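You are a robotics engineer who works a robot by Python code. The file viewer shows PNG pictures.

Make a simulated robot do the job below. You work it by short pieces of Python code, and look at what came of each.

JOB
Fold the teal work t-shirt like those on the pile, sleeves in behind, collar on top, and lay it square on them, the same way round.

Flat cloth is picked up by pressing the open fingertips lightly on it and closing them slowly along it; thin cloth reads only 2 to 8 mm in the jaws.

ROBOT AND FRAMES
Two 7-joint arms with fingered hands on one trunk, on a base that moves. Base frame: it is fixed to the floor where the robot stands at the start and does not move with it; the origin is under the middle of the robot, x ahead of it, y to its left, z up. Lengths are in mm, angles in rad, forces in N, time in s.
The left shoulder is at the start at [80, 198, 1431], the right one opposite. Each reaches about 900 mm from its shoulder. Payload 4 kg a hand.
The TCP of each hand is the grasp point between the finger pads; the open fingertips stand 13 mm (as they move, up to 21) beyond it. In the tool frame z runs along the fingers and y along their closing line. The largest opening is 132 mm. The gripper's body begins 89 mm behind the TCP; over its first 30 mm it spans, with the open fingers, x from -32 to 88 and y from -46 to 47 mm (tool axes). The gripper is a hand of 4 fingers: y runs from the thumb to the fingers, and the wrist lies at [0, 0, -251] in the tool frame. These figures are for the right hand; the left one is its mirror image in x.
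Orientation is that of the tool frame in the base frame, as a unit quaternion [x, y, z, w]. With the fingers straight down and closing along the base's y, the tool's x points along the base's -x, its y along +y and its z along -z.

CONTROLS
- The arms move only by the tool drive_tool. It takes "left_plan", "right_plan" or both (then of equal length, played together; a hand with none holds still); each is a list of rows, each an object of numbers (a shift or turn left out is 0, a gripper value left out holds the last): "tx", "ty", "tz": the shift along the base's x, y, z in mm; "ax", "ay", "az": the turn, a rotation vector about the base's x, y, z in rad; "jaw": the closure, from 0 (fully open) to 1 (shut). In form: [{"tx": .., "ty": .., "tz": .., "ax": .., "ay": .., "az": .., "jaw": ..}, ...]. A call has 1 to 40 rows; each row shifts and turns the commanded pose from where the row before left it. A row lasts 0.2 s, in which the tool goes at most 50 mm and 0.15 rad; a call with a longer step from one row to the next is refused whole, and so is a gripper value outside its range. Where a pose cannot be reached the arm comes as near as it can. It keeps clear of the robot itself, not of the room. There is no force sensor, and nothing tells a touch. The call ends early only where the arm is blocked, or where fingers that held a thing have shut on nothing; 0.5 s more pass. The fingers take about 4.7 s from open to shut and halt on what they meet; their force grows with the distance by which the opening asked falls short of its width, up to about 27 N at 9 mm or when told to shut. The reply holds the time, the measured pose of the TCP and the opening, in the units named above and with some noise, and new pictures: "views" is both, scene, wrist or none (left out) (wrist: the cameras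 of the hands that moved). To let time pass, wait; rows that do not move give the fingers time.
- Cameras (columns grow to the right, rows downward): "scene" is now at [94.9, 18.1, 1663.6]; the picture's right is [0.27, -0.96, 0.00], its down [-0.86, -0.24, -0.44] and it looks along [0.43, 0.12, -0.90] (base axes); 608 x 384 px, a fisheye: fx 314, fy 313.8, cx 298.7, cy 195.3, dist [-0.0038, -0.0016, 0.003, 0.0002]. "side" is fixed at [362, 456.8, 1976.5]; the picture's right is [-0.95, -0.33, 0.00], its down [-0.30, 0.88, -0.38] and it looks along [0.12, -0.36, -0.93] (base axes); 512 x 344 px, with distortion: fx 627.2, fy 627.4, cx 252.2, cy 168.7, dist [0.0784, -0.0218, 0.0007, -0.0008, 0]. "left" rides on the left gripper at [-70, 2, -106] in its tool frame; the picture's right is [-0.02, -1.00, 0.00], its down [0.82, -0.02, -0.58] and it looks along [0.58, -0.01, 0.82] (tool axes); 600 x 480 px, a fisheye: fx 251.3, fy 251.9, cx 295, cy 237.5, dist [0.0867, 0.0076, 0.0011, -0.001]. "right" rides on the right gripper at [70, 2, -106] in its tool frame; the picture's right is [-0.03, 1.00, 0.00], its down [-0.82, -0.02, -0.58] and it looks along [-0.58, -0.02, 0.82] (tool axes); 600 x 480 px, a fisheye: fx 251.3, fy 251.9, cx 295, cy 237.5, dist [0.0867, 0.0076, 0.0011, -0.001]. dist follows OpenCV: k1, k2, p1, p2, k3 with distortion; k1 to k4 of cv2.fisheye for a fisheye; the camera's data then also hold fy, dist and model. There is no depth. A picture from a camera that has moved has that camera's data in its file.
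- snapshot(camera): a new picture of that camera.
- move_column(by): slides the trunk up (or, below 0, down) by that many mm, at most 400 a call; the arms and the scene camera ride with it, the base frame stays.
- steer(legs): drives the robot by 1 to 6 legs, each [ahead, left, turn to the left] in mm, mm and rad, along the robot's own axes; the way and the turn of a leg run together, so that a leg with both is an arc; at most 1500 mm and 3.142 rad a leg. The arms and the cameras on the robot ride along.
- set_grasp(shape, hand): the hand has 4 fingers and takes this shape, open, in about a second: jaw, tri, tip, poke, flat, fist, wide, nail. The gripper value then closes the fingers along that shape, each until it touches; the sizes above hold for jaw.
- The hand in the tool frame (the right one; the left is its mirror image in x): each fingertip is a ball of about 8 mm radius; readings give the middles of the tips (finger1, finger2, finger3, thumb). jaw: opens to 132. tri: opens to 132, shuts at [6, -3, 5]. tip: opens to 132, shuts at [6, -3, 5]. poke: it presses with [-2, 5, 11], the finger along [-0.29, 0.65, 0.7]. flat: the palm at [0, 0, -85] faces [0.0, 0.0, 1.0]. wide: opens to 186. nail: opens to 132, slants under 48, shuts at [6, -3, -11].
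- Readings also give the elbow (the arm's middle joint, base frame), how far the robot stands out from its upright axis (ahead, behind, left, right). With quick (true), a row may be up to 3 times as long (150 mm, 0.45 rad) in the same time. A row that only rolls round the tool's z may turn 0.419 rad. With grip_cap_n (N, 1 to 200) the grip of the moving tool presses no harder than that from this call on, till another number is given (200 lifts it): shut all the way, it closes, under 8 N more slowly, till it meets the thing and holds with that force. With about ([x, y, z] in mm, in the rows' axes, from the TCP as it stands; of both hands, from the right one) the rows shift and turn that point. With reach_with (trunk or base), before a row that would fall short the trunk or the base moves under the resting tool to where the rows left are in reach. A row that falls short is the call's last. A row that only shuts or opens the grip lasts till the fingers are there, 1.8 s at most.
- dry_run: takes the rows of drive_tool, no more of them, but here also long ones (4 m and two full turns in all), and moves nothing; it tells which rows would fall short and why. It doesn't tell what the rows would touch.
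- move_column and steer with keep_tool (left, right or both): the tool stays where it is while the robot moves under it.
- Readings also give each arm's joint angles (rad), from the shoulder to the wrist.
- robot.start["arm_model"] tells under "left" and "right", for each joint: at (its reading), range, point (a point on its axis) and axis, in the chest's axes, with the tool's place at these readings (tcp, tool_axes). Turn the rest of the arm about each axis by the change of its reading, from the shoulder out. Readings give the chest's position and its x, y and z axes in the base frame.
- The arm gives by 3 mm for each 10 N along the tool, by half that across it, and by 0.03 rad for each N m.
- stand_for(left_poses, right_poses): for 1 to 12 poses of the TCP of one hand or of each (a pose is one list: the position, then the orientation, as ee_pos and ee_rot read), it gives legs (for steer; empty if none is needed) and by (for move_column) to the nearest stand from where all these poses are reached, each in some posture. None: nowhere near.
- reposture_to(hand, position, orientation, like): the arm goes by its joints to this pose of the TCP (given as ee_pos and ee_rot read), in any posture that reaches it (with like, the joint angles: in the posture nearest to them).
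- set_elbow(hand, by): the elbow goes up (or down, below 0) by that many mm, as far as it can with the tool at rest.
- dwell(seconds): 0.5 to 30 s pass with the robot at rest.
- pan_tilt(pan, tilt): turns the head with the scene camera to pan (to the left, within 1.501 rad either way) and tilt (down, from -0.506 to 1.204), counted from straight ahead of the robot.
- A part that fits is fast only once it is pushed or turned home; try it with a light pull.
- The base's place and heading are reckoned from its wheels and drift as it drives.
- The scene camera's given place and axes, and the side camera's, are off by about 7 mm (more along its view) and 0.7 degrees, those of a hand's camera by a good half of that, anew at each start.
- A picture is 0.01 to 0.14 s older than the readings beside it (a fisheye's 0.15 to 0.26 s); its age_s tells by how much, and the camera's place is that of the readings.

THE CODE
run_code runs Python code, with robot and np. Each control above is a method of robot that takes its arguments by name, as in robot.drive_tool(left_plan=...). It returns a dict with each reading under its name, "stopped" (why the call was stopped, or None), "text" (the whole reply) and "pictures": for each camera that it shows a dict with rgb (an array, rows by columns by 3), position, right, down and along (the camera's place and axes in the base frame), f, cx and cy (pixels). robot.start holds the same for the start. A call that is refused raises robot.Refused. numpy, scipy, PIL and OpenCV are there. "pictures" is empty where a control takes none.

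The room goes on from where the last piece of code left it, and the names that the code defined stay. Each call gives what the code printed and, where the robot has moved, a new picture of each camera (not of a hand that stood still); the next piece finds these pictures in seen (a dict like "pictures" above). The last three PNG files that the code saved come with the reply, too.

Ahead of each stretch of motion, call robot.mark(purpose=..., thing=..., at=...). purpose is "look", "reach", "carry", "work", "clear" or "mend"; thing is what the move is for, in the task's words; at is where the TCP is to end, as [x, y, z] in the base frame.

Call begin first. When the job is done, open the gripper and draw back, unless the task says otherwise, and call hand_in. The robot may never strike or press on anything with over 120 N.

Request:
begin()

```text
The code runs in /workdir/runs/start0.
clock: 0.0
left_ee_pos: [371.5, 270.1, 998.5]
left_ee_rot: [-0.001, 1.0, 0.002, -0.001]
left_opening: 131.8
left_shape: jaw
left_fingertips: [[-18.3, 73.8, 4.6], [17.8, 74.0, 5.3], [17.8, -74.4, 5.1], [-18.5, -73.3, 4.8]]
left_joint angles: [0.241, -0.71, 1.21, 1.445, 1.005, -2.531, 2.339]
left_elbow: [82.0, 198.0, 1173.0]
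right_ee_pos: [310.0, -71.5, 999.1]
right_ee_rot: [-0.001, 1.0, 0.001, 0.0]
right_opening: 131.8
right_shape: jaw
right_fingertips: [[17.3, 74.6, 5.6], [-18.9, 74.5, 4.4], [-17.4, -74.7, 5.1], [18.2, -73.5, 4.9]]
right_joint angles: [-0.501, -0.834, 1.168, 1.618, 2.122, 2.545, 1.051]
right_elbow: [49.0, -215.0, 1171.0]
trunk travel left (down, up): [-840.0, 0.0]
robot x, y, heading: [-4.0, 0.1, 0.003]
stands out: [470.0, 280.0, 350.0, 340.0]
chest position: [1.1, 0.3, 1430.4]
chest axes: [[1.0, 0.0, -0.0008], [0.0, 1.0, -0.0002], [0.0008, 0.0002, 1.0]]
head pan, tilt: [0.271, 1.11]
at 0 s; pictures: scene, right, left, side
```

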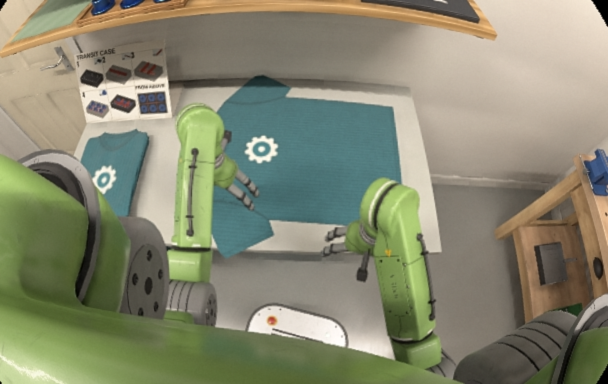

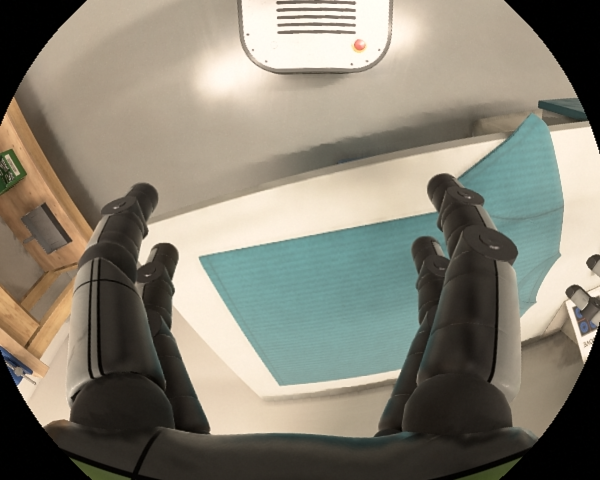

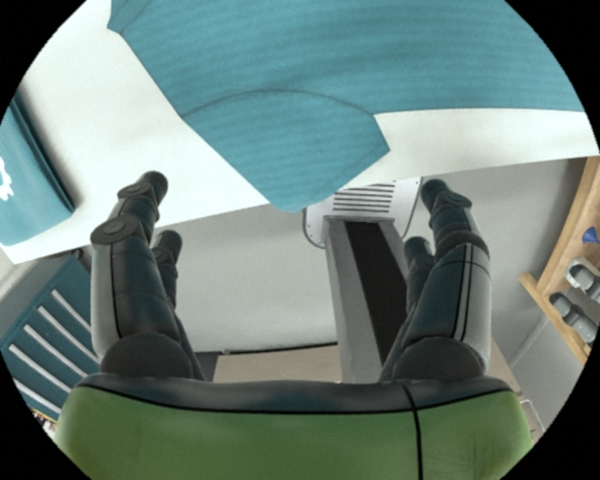

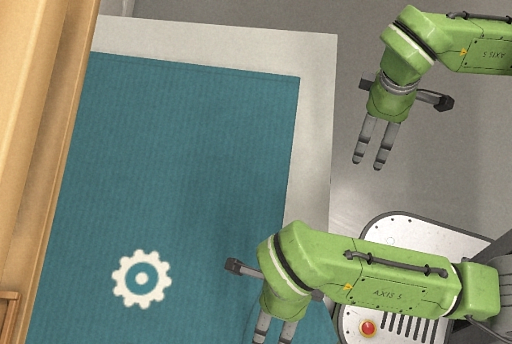

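```python
import cv2, os, json
from PIL import Image
print(robot.start.keys())
for k,v in robot.start['pictures'].items():
    print(k,{a:(b if a!='rgb' else b.shape) for a,b in v.items()})
print(robot.start['arm_model'])
def up(p,name,s=3,box=None):
    im=p['rgb'] if isinstance(p,dict) else p
    if box: im=im[box[1]:box[3],box[0]:box[2]]
    Image.fromarray(cv2.resize(im,None,fx=s,fy=s,interpolation=cv2.INTER_CUBIC)).save(name)
P0=robot.start['pictures']
up(P0['scene'],'scene.png',3)
up(P0['scene'],'pile.png',7,(60,100,200,240))
print(os.listdir('.'))
```

```text
dict_keys(['stopped', 'text', 'clock', 'left_ee_pos', 'left_ee_rot', 'left_opening', 'left_shape', 'left_fingertips', 'left_joint angles', 'left_elbow', 'right_ee_pos', 'right_ee_rot', 'right_opening', 'right_shape', 'right_fingertips', 'right_joint angles', 'right_elbow', 'trunk travel left (down, up)', 'robot x, y, heading', 'stands out', 'chest position', 'chest axes', 'head pan, tilt', 'pictures', 'arm_model'])
scene {'position': array([  94.9,   18.1, 1663.6]), 'right': array([ 0.2674, -0.9636,  0.    ]), 'down': array([-0.8635, -0.2396, -0.4439]), 'along': array([ 0.4277,  0.1187, -0.8961]), 'f': 314.0, 'cx': 298.7, 'cy': 195.3, 'fy': 313.8, 'dist': array([-0.0038, -0.0016,  0.003 ,  0.0002]), 'model': 'fisheye', 'age_s': 0.169, 'rgb': (384, 608, 3)}
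right {'position': array([ 239.8,  -69.1, 1105.7]), 'right': array([2.420e-02, 9.997e-01, 8.000e-04]), 'down': array([ 0.815 , -0.0201,  0.5792]), 'along': array([ 0.5791, -0.0133, -0.8153]), 'f': 251.3, 'cx': 295.0, 'cy': 237.5, 'fy': 251.9, 'dist': array([ 0.0867,  0.0076,  0.0011, -0.001 ]), 'model': 'fisheye', 'age_s': 0.204, 'rgb': (480, 600, 3)}
left {'position': array([ 442.2,  271. , 1104.2]), 'right': array([ 0.0258, -0.9997, -0.0029]), 'down': array([-0.8159, -0.0228,  0.5778]), 'along': array([-0.5777, -0.0125, -0.8162]), 'f': 251.3, 'cx': 295.0, 'cy': 237.5, 'fy': 251.9, 'dist': array([ 0.0867,  0.0076,  0.0011, -0.001 ]), 'model': 'fisheye', 'age_s': 0.231, 'rgb': (480, 600, 3)}
side {'position': array([ 362. ,  456.8, 1976.5]), 'right': array([-0.9455, -0.3257,  0.    ]), 'down': array([-0.3017,  0.8758, -0.3767]), 'along': array([ 0.1227, -0.3562, -0.9263]), 'f': 627.2, 'cx': 252.2, 'cy': 168.7, 'fy': 627.4, 'dist': array([ 0.0784, -0.0218,  0.0007, -0.0008,  0.    ]), 'model': 'radial', 'age_s': 0.078, 'rgb': (344, 512, 3)}
{'left': {'at': [0.24086, -0.71087, 1.20916, 1.44461, 1.00479, -2.5309, 2.33787], 'range': [[-1.8675, 1.8675], [-1.15192, 2.16421], [-0.45379, 1.65806], [0.03491, 2.56563], [-2.86234, 2.86234], [-2.86234, 2.86234], [-3.00197, 3.00197]], 'point': [[78.8, 197.2, 100.3], [78.9, 197.2, 0.2], [-27.4, 171.1, -127.1], [81.3, 197.8, -257.3], [182.4, 222.6, -255.3], [370.0, 268.7, -179.7], [370.0, 269.0, -249.7]], 'axis': [[-0.0008, -0.0002, 1.0], [0.2386, -0.9711, 0.0], [0.2386, -0.9711, 0.0], [0.2386, -0.9711, 0.0], [-0.9044, -0.2222, -0.3643], [-0.6001, -0.6256, 0.4984], [0.0006, -0.0034, 1.0]], 'slides': [False, False, False, False, False, False, False], 'tcp': [369.9, 269.6, -431.0], 'tool_axes': [[-1.0, -0.0009, 0.0006], [-0.0009, 1.0, 0.0034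], [-0.0006, 0.0034, -1.0]]}, 'right': {'at': [-0.50126, -0.83479, 1.16763, 1.61862, 2.12249, 2.54521, 1.05104], 'range': [[-1.8675, 1.8675], [-1.15192, 2.16421], [-0.45379, 1.65806], [0.03491, 2.56563], [-2.86234, 2.86234], [-2.86234, 2.86234], [-3.00197, 3.00197]], 'point': [[78.8, -197.9, 100.2], [78.9, -197.9, 0.2], [-30.2, -257.7, -112.7], [47.9, -214.9, -259.6], [139.1, -164.9, -256.7], [308.0, -72.3, -179.4], [308.1, -72.2, -249.4]], 'axis': [[0.0008, 0.0002, -1.0], [0.4805, -0.877, 0.0002], [0.4805, -0.877, 0.0002], [0.4805, -0.877, 0.0002], [0.8139, 0.4461, 0.3722], [0.4298, 0.753, -0.4983], [0.0017, 0.0014, -1.0]], 'slides': [False, False, False, False, False, False, False], 'tcp': [308.4, -72.0, -430.8], 'tool_axes': [[-1.0, -0.0016, -0.0017], [-0.0016, 1.0, 0.0014], [0.0017, 0.0014, -1.0]]}}
['now.json', '.link', '.new', 'pile.png', '.mark', 'scene.png', '.shown', 'printed.txt', 'pics']
at 0 s; pictures: scene.png, pile.png
```

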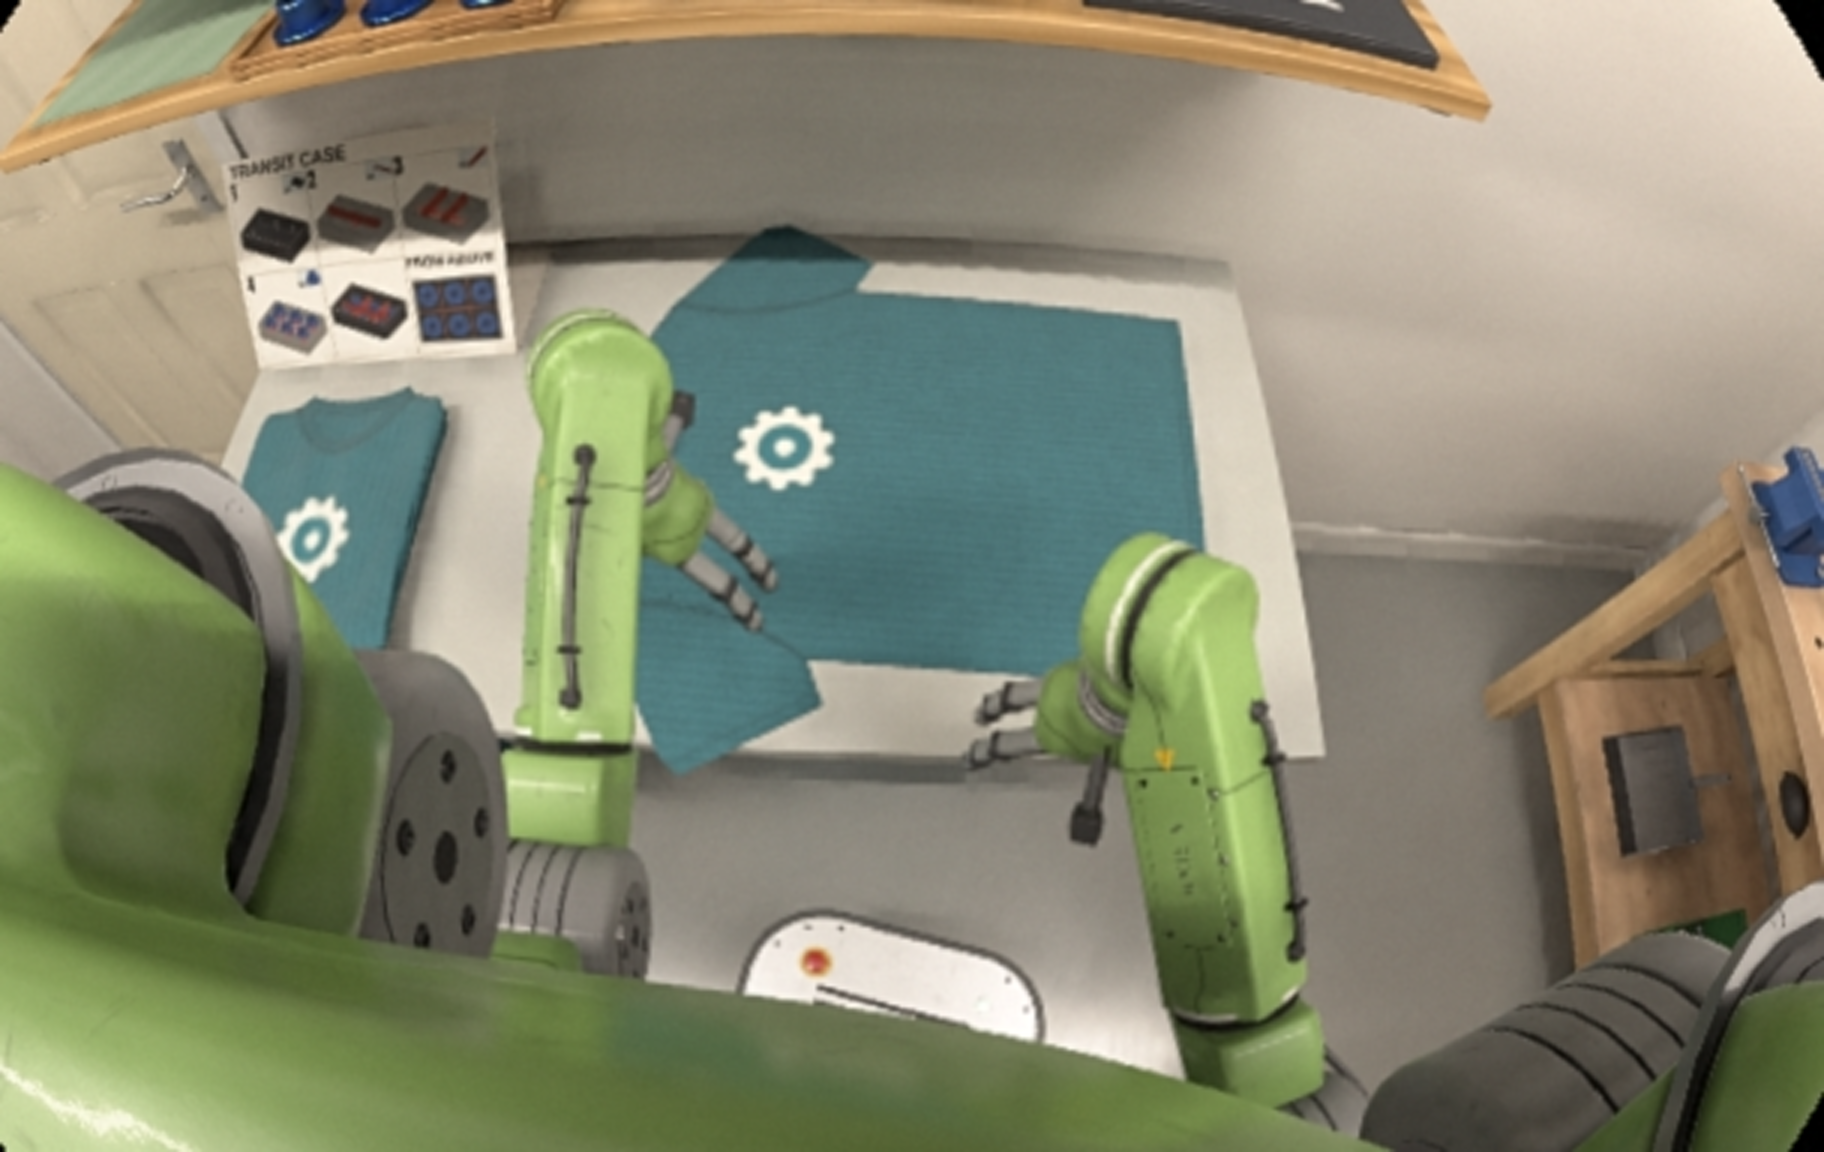

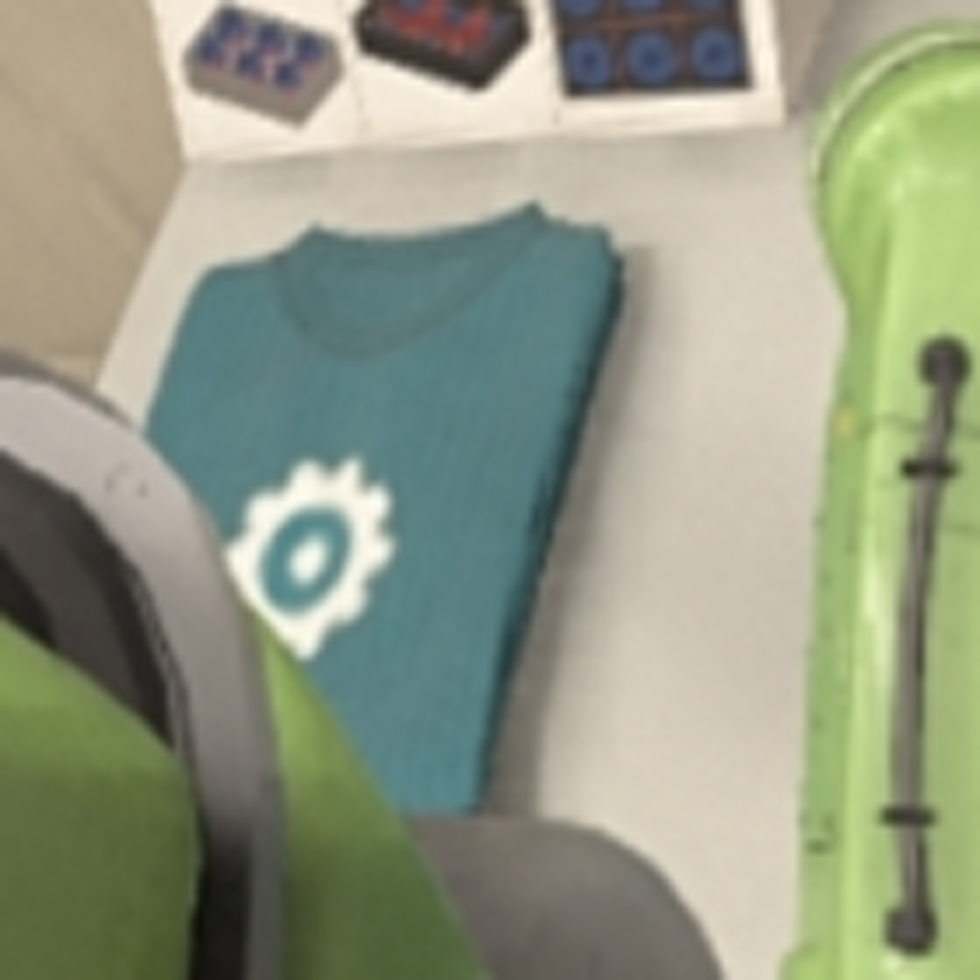

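```python
from scipy.spatial.transform import Rotation as Rot
def Kof(p): return np.array([[p['f'],0,p['cx']],[0,p.get('fy',p['f']),p['cy']],[0,0,1.]])
def Rof(p): return np.array([p['right'],p['down'],p['along']],float)
def proj(p,X):
    X=np.asarray(X,float); sh=X.shape[:-1]
    c=(X.reshape(-1,3)-p['position'])@Rof(p).T
    d=p['dist']
    if p['model']=='fisheye':
        r=np.hypot(c[:,0],c[:,1]); th=np.arctan2(r,c[:,2])
        td=th*(1+d[0]*th**2+d[1]*th**4+d[2]*th**6+d[3]*th**8)
        s=td/np.maximum(r,1e-9); x=c[:,0]*s; y=c[:,1]*s
        x[th>1.5]=-99
    else:
        x0=c[:,0]/c[:,2]; y0=c[:,1]/c[:,2]; r2=x0*x0+y0*y0
        k=1+d[0]*r2+d[1]*r2**2+d[4]*r2**3
        x=x0*k+2*d[2]*x0*y0+d[3]*(r2+2*x0*x0); y=y0*k+d[2]*(r2+2*y0*y0)+2*d[3]*x0*y0
        x[(r2>1)|(c[:,2]<0)]=-99
    return np.stack([p['f']*x+p['cx'],p['fy']*y+p['cy']],-1).reshape(sh+(2,))
def ray(p,uv):
    u,v=uv; d=p['dist']
    x=(u-p['cx'])/p['f']; y=(v-p['cy'])/p['fy']
    if p['model']=='fisheye':
        td=np.hypot(x,y); th=td
        for i in range(30): th=td/(1+d[0]*th**2+d[1]*th**4+d[2]*th**6+d[3]*th**8)
        c=np.array([np.sin(th)*x/max(td,1e-9),np.sin(th)*y/max(td,1e-9),np.cos(th)])
    else:
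        q=cv2.undistortPoints(np.array([[[u,v]]],float),Kof(p),np.array(d))[0,0]
        c=np.array([q[0],q[1],1.]); c/=np.linalg.norm(c)
    return Rof(p).T@c
def onz(p,uv,z):
    r=ray(p,uv); return p['position']+r*(z-p['position'][2])/r[2]
def tri(obs):
    A=np.zeros((3,3)); b=np.zeros(3)
    for p,uv in obs:
        r=ray(p,uv); M=np.eye(3)-np.outer(r,r); A+=M; b+=M@p['position']
    X=np.linalg.solve(A,b)
    return X.round(1),[round(float(np.linalg.norm(np.cross(X-p['position'],ray(p,uv)))),1) for p,uv in obs]
up(P0['right'],'r.png',3); up(P0['left'],'l.png',3); up(P0['side'],'s.png',3)
print('near hem',tri([(P0['side'],(300,77)),(P0['right'],(199,257))]))
print('far hem',tri([(P0['scene'],(393,107)),(P0['right'],(279,385))]))
print('table corner',tri([(P0['scene'],(441,252)),(P0['side'],(338,34))]))
print('logo',tri([(P0['scene'],(261.3,148.8)),(P0['side'],(141.5,278.5))]))
print('sleeve',tri([(P0['scene'],(273.5,234.5)),(P0['left'],(390,151))]))
print('armpit',tri([(P0['scene'],(269,219.5)),(P0['left'],(374,114))]))
```

```text
near hem (array([ 490. , -230.4,  802. ]), [1.2, 1.2])
far hem (array([ 951. , -121.4,  816.9]), [9.8, 9.8])
table corner (array([ 435.8, -335.8,  822.2]), [9.7, 9.7])
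logo (array([632.2, 289.8, 822.7]), [5.5, 5.5])
sleeve (array([363.6, 161.9, 817.6]), [6.0, 6.0])
armpit (array([404.3, 188.3, 818.2]), [6.1, 6.1])
at 0 s; pictures: r.png, l.png, s.png
```

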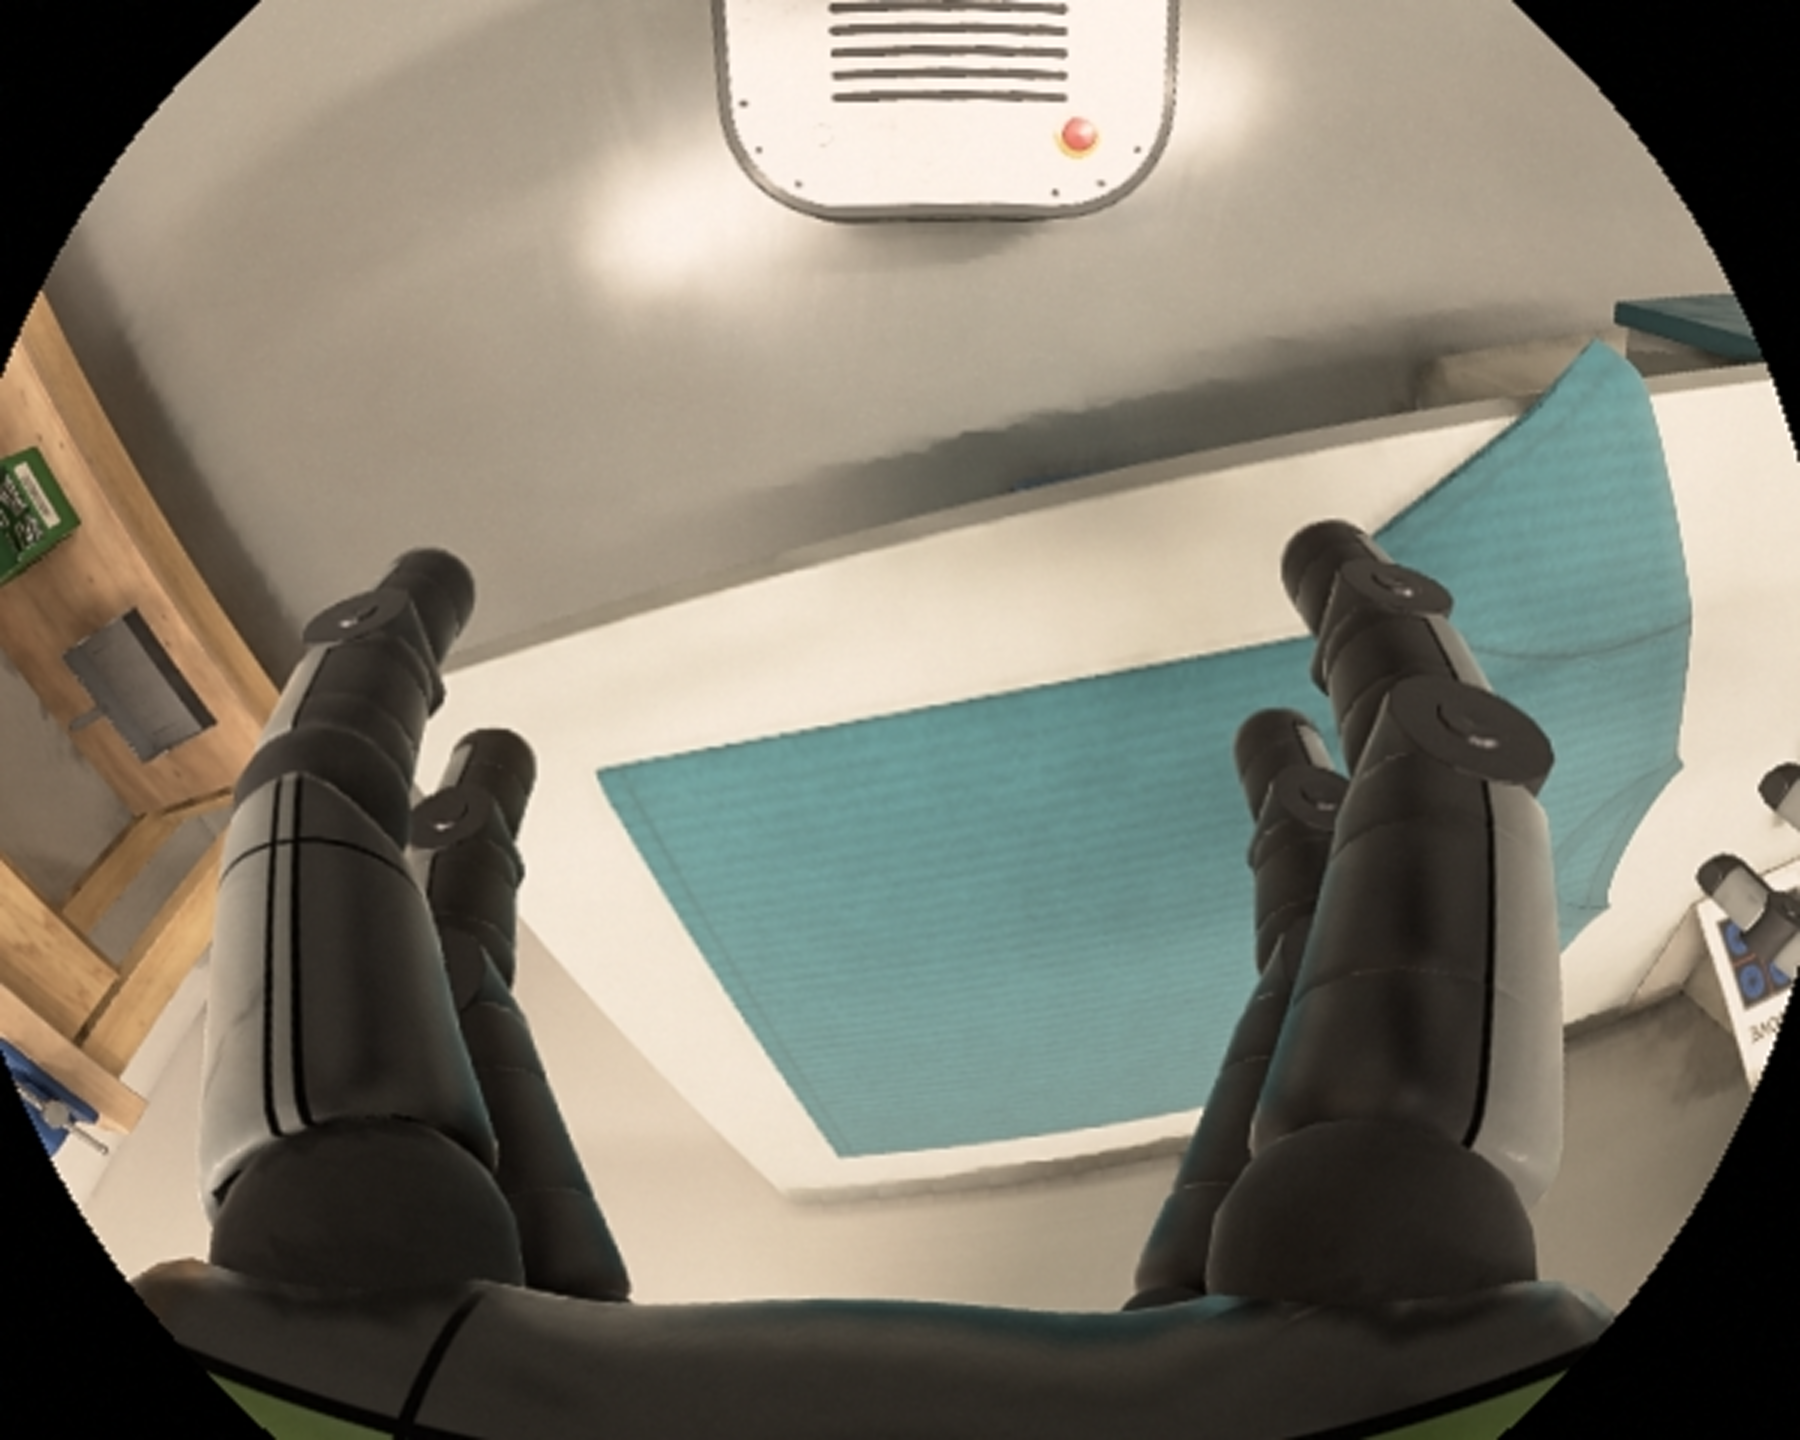

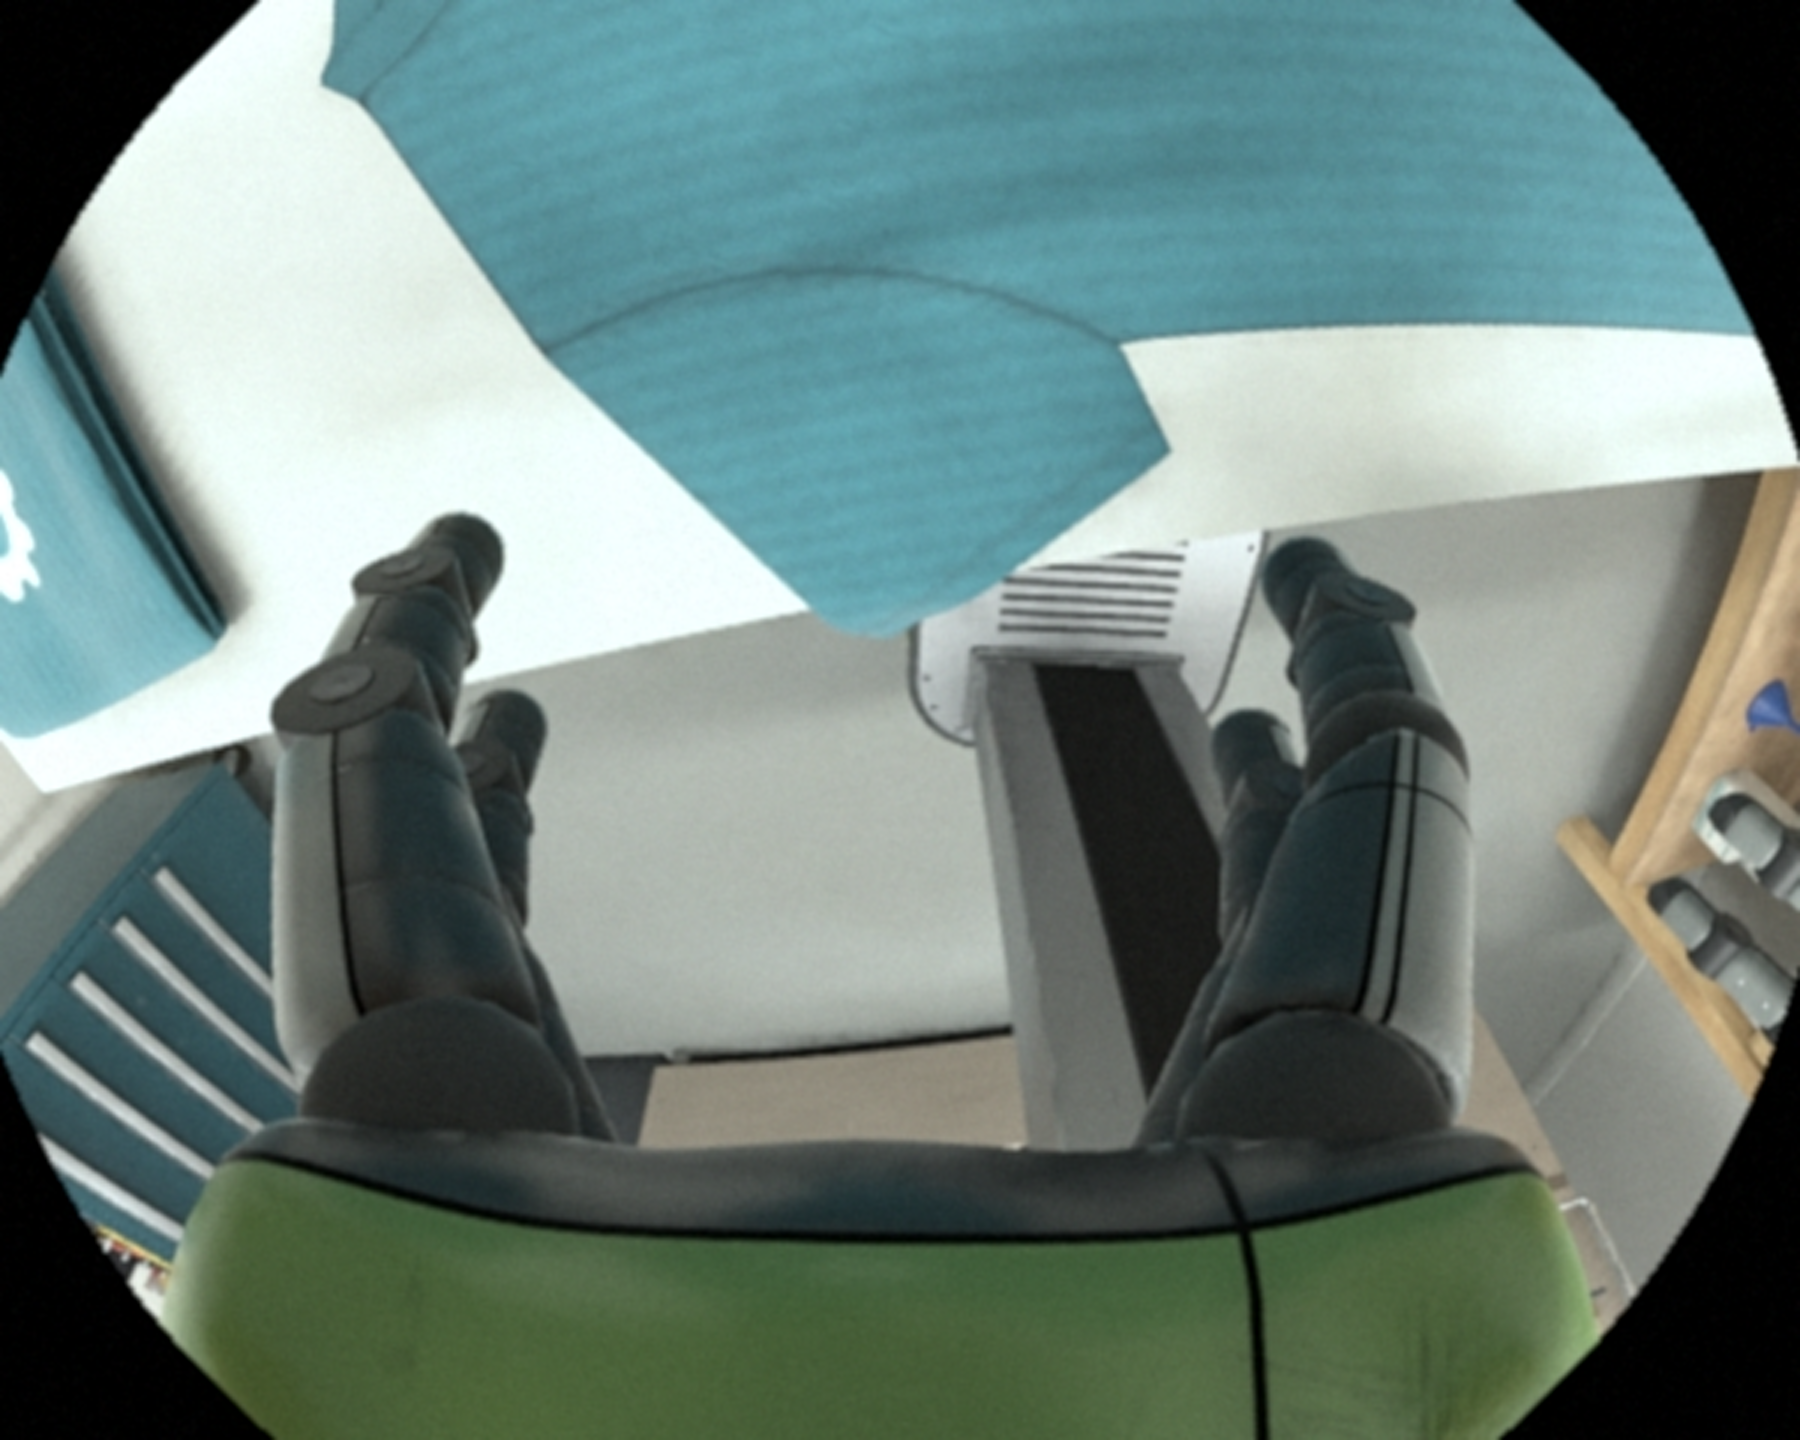

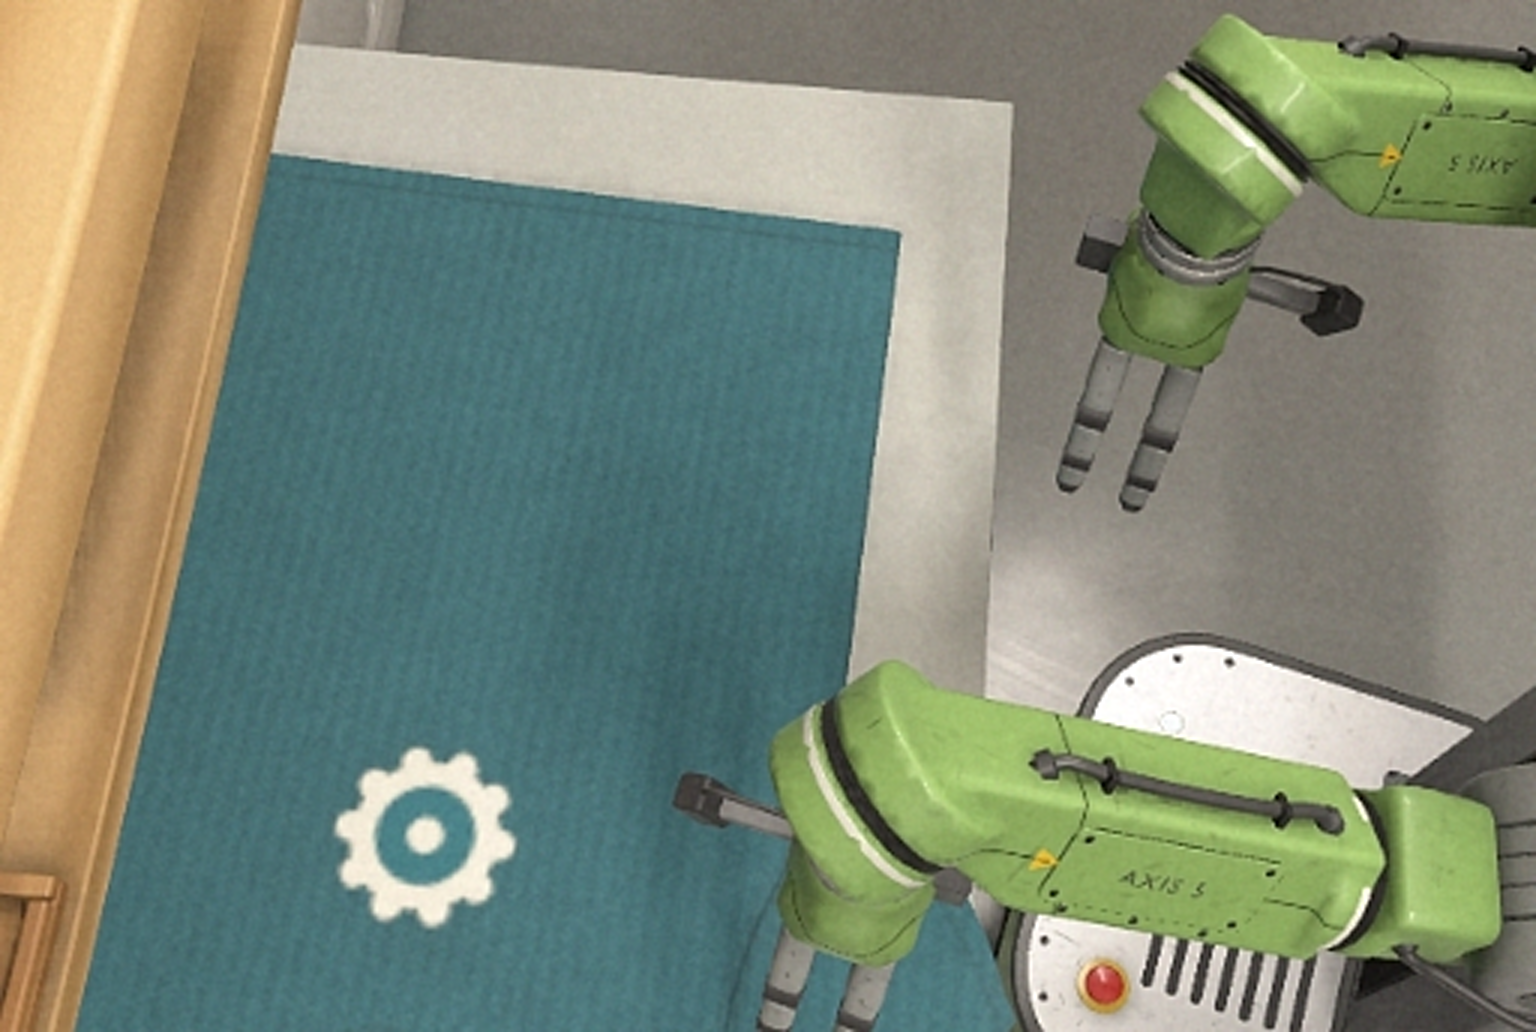

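```python
def top(p,z,x0=150,x1=1100,y0=-400,y1=1050,s=1.0,grid=100,name=None):
    xs=np.arange(x1,x0,-1/s); ys=np.arange(y1,y0,-1/s)
    X=np.stack(list(np.meshgrid(xs,ys,indexing='ij'))+[np.full((len(xs),len(ys)),z)],-1)
    uv=proj(p,X).astype(np.float32)
    im=cv2.remap(p['rgb'],uv[...,0],uv[...,1],cv2.INTER_CUBIC)
    im=np.ascontiguousarray(im)
    if grid:
        ov=im.copy()
        for x in range(int(np.ceil(x0/grid)*grid),int(x1),grid):
            r=int((x1-x)*s); cv2.line(ov,(0,r),(im.shape[1],r),(255,255,0),1); cv2.putText(im,str(x),(2,r-2),0,0.45,(255,0,0),1); cv2.putText(ov,str(x),(2,r-2),0,0.45,(255,0,0),1)
        for y in range(int(np.ceil(y0/grid)*grid),int(y1),grid):
            c=int((y1-y)*s); cv2.line(ov,(c,0),(c,im.shape[0]),(255,255,0),1); cv2.putText(im,str(y),(c+2,12),0,0.45,(255,0,0),1); cv2.putText(ov,str(y),(c+2,12),0,0.45,(255,0,0),1)
        im=cv2.addWeighted(im,0.65,ov,0.35,0)
    if name: Image.fromarray(im).save(name)
    return im
top(P0['scene'],815,name='t1.png');top(P0['left'],815,name='t2.png');top(P0['right'],815,name='t3.png')
```

```text
at 0 s; pictures: t1.png, t2.png, t3.png
```

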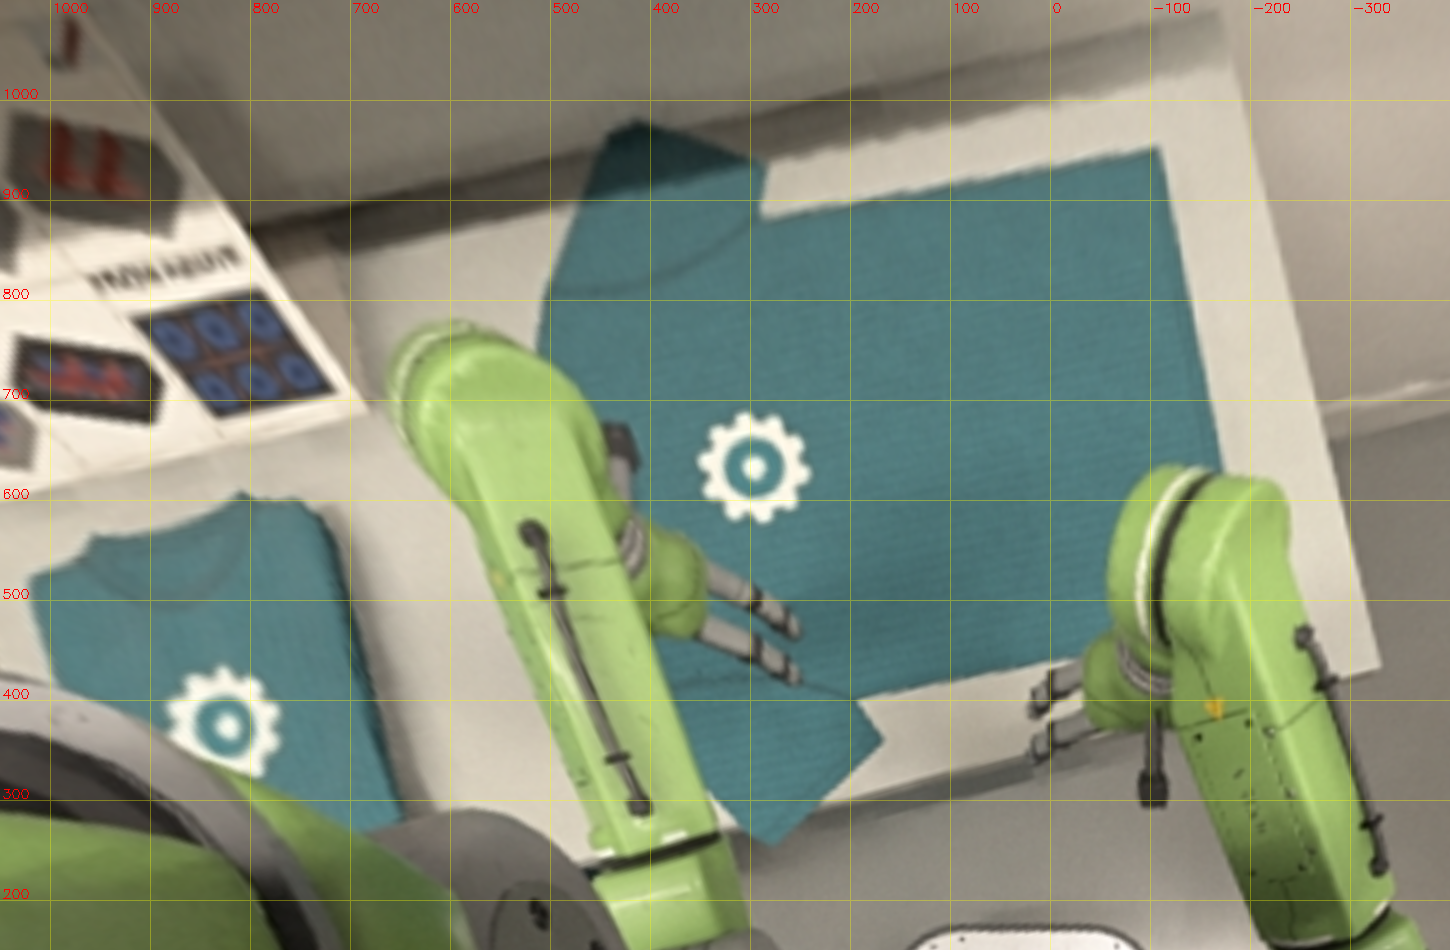

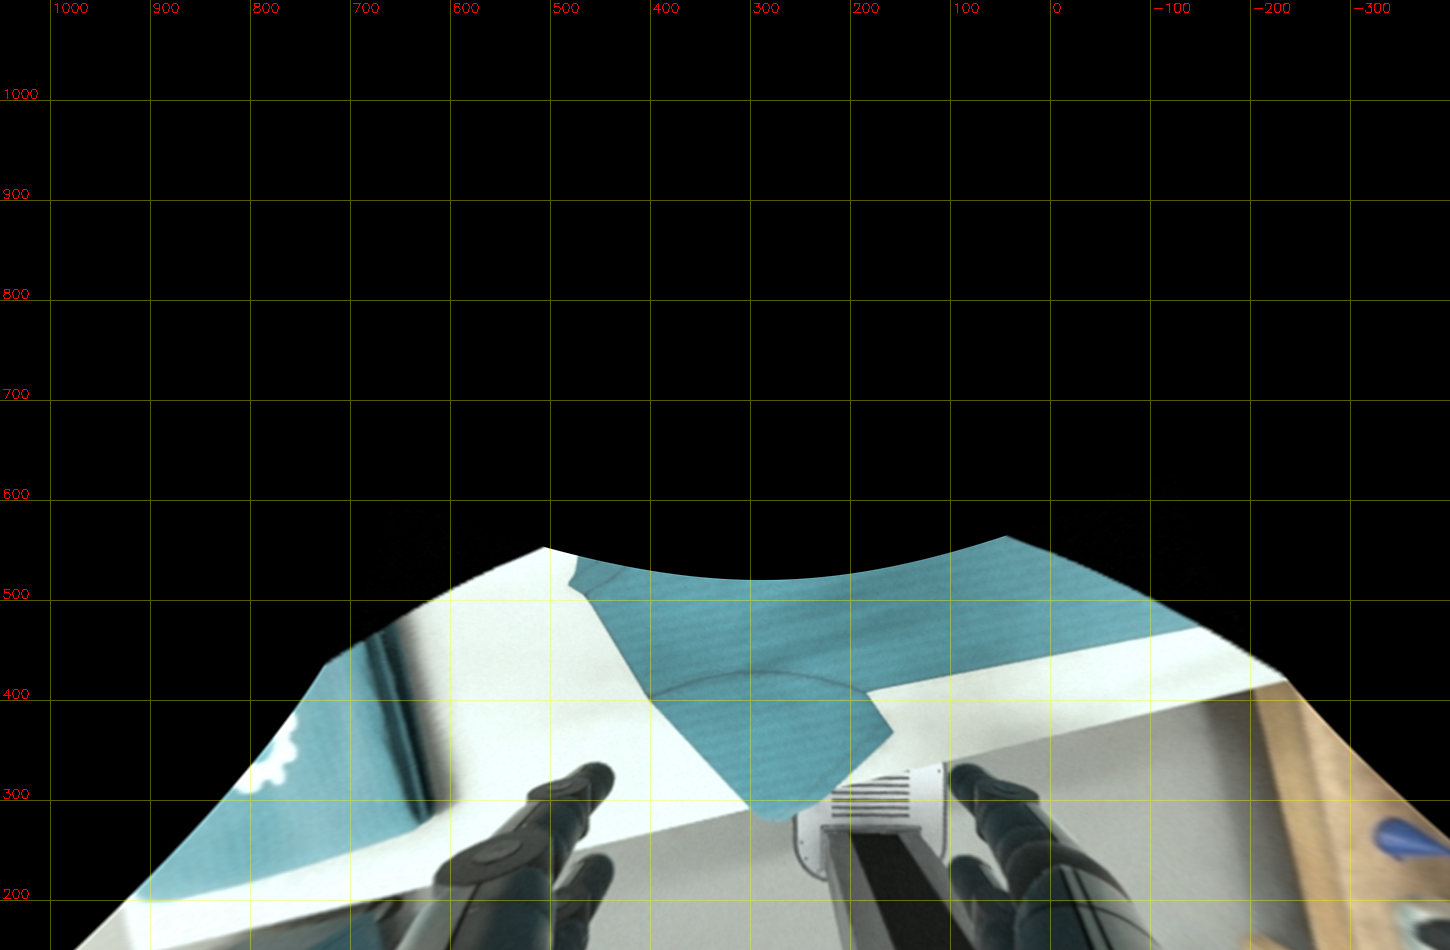

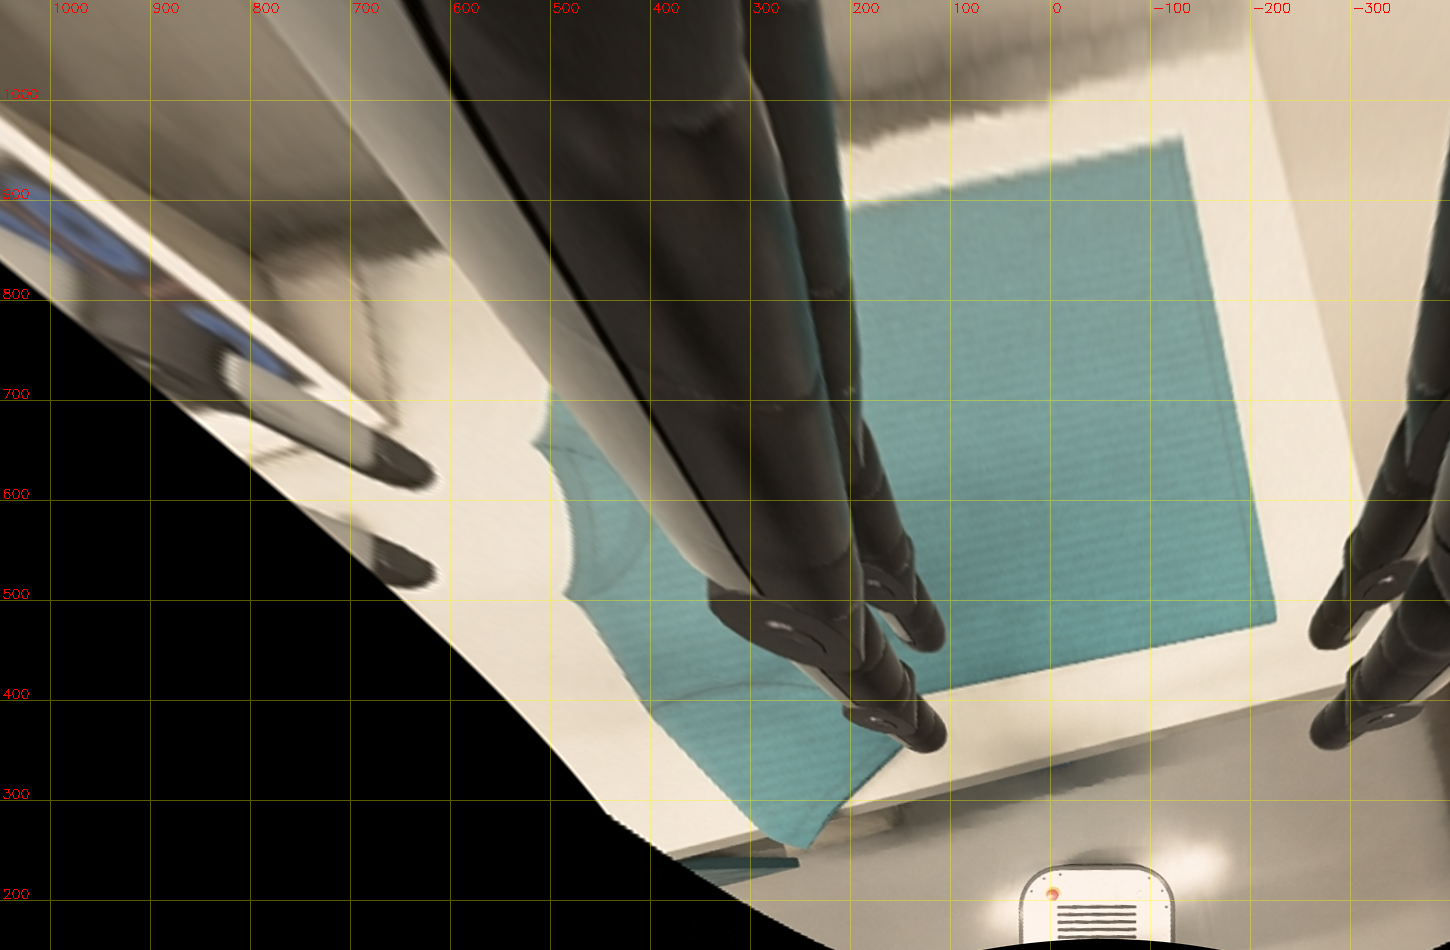

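```python
from scipy.optimize import least_squares
def px(X,Y,s=3): return np.array([(X+0.5)/s-0.5,(Y+0.5)/s-0.5])
obs={'scene':dict(hemF=(1179,321),tNR=(1325,755),tFR=(1230,262),logo=(785,447),slN2=(822,705),pitN=(808,659),tipN=(678,774),pitF=(857,291),slF2=(872,264),tipF=(787,226),shF=(678,302),plac=(516,352),estop=(815,962)),
'right':dict(hemN=(597,772),hemF=(838,1157),tipN=(1597,341),shN=(1692,620),colN=(1683,767),colF=(1609,906),estop=(1079,134)),
'left':dict(colN=(322,82),colbN=(361,103),shN=(546,353),pitN=(1120,344),slN2=(1171,451),tNL=(45,792)),
'side':dict(tNR=(1013,103),hemN=(901,233),logo=(425,835),estop=(1104,986))}
S=robot.start
def tips(S,h):
    R=Rot.from_quat(S[h+'_ee_rot']).as_matrix(); return np.array(S[h+'_ee_pos'])+np.array(S[h+'_fingertips'])@R.T
for c in P0:
    for h in ['left','right']:
        print(c,h,((proj(P0[c],tips(S,h))+0.5)*3).round().tolist())
```

```text
scene left [[617.0, 545.0], [600.0, 583.0], [768.0, 628.0], [781.0, 587.0]]
scene right [[989.0, 764.0], [1001.0, 719.0], [1189.0, 767.0], [1180.0, 811.0]]
right left [[1890.0, 833.0], [1939.0, 763.0], [1757.0, 787.0], [1699.0, 872.0]]
right right [[1305.0, 580.0], [1259.0, 748.0], [515.0, 755.0], [464.0, 597.0]]
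left left [[459.0, 585.0], [509.0, 748.0], [1251.0, 762.0], [1303.0, 600.0]]
left right [[1675.0, 906.0], [1741.0, 829.0], [1914.0, 812.0], [1862.0, 876.0]]
side left [[779.0, 1030.0], [847.0, 1055.0], [932.0, 779.0], [867.0, 759.0]]
side right [[1137.0, 497.0], [1075.0, 477.0], [1144.0, 259.0], [1202.0, 277.0]]
at 0 s; pictures: none, as the robot has not moved
```

```python
tl=tips(S,'left'); tr=tips(S,'right')
known={'scene':[(tl[2],(752,620)),(tl[3],(768,578)),(tr[0],(975,757)),(tr[1],(985,708))],
'side':[(tr[0],(1133,500)),(tr[1],(1068,480))],
'right':[(tr[0],(1330,567)),(tr[1],(1277,750)),(tr[2],(497,768)),(tr[3],(430,592)),(tl[2],(1781,785)),(tl[3],(1722,876))],
'left':[(tl[0],(463,553)),(tl[1],(508,728)),(tl[2],(1253,746)),(tl[3],(1305,577))]}
def adj(p,d):
    q=dict(p); R=Rof(p); R2=Rot.from_rotvec(d[3:]).as_matrix()@R
    q['position']=p['position']+R.T@d[:3]; q['right'],q['down'],q['along']=R2; return q
cams=['scene','side','left','right']
names=sorted({n for c in obs for n in obs[c]})
free3=['estop','tipN','tipF']
X0={}
for n in names:
    c=[c for c in obs if n in obs[c]][0]; X0[n]=onz(P0[c],px(*obs[c][n]),815 if n!='estop' else 300)
def unpack(x):
    D={c:x[6*i:6*i+6] for i,c in enumerate(cams)}; zt=x[24]; X={n:x[25+3*i:28+3*i] for i,n in enumerate(names)}; return D,zt,X
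def res(x):
    D,zt,X=unpack(x); r=[]
    for c in cams:
        q=adj(P0[c],D[c]); k=1 if c in('scene','side') else .55
        r+=list(D[c][:3]/(k*np.array([4,4,7])))+list(D[c][3:]/(k*0.008))
        for n,uv in obs[c].items(): r+=list((proj(q,X[n])-px(*uv))/0.7)
        for Y,uv in known[c]: r+=list((proj(q,Y)-px(*uv))/(1.2 if k==1 else 6))
    for n in names:
        if n=='estop': continue
        r.append((X[n][2]-zt-(0 if n in('tNR','tFR','tNL','plac') else 2))/(15 if n in free3 else 0.7))
    return np.array(r)
x0=np.concatenate([np.zeros(24),[815]]+[X0[n] for n in names])
sol=least_squares(res,x0,x_scale=np.concatenate([np.tile([1,1,1,.002,.002,.002],4),np.ones(len(x0)-24)]))
D,zt,X=unpack(sol.x); print('zt',zt,'sd',np.sqrt(np.linalg.inv(sol.jac.T@sol.jac)[24,24]),'cost',sol.cost)
for c in cams: print(c,D[c][:3].round(1),np.degrees(D[c][3:]).round(2))
for n in names: print(n,X[n].round(1))
C0={c:adj(P0[c],D[c]) for c in cams}
e=X['tNL']-X['tNR']; print('table ang',np.degrees(np.arctan2(-e[0],e[1])),np.linalg.norm(e), 'depth',np.linalg.norm(X['tFR']-X['tNR']))
hm=(X['hemN']+X['hemF'])/2; cm=(X['colN']+X['colF'])/2; e=cm-hm; print('shirt ang',np.degrees(np.arctan2(-e[0],e[1])),np.linalg.norm(e),np.linalg.norm(X['hemN']-X['hemF']))
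# shelf front edge: plane from side cam, rays from scene cam
n=np.cross(ray(C0['side'],px(300,10)),ray(C0['side'],px(82,1020)))
for uv in [(1485,120),(1200,68),(800,35),(400,80),(8,170)]:
    r=ray(C0['scene'],px(*uv)); t=(C0['side']['position']-C0['scene']['position'])@n/(r@n); print('shelf',(C0['scene']['position']+t*r).round())
print('cab',tri([(C0['right'],px(1617,303)),(C0['left'],px(222,765))]))
```

```text
zt 802.5783547660777 sd 2.7141150636372906 cost 13.224543763533676
scene [-1.3  2.6 -6.2] [ 0.15 -1.01  0.38]
side [ 0.2 -2.4  1.3] [ 0.1  -0.16  0.11]
left [-0.3  3.3 -0. ] [ 0.16 -0.03  0.1 ]
right [ 0.5 -0.3  8.3] [-0.1   0.13 -0.09]
colF [663.8 520.5 804.6]
colN [514.8 491.1 804.6]
colbN [503.3 474.  804.6]
estop [143.5 127.  252.7]
hemF [ 970.1 -133.2  804.6]
hemN [ 486.1 -227.7  804.6]
logo [637.7 281.4 804.6]
pitF [890.2 274.1 804.6]
pitN [402.9 180.3 804.5]
plac [692.1 668.1 802.6]
shF [815.7 489.3 804.6]
shN [396.7 407.  804.7]
slF2 [943.  269.9 804.6]
slN2 [361.5 151.8 804.5]
tFR [1115.4 -194.8  802.6]
tNL [124.8 946.2 802.6]
tNR [ 440.9 -359.4  802.6]
tipF [985.4 401.7 804.6]
tipN [258.  267.9 787.5]
table ang 13.607666139824126 1343.2847225719358 depth 694.3058807929217
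shirt ang 11.434649989114966 700.1758521954073 493.12724806773736
shelf [ 785. -283. 1319.]
shelf [ 728.  -42. 1311.]
shelf [ 655.  237. 1318.]
shelf [ 580.  547. 1309.]
shelf [ 453. 1020. 1329.]
cab (array([269.6, 400.6, 852.8]), [136.8, 136.8])
at 0 s; pictures: none, as the robot has not moved
```

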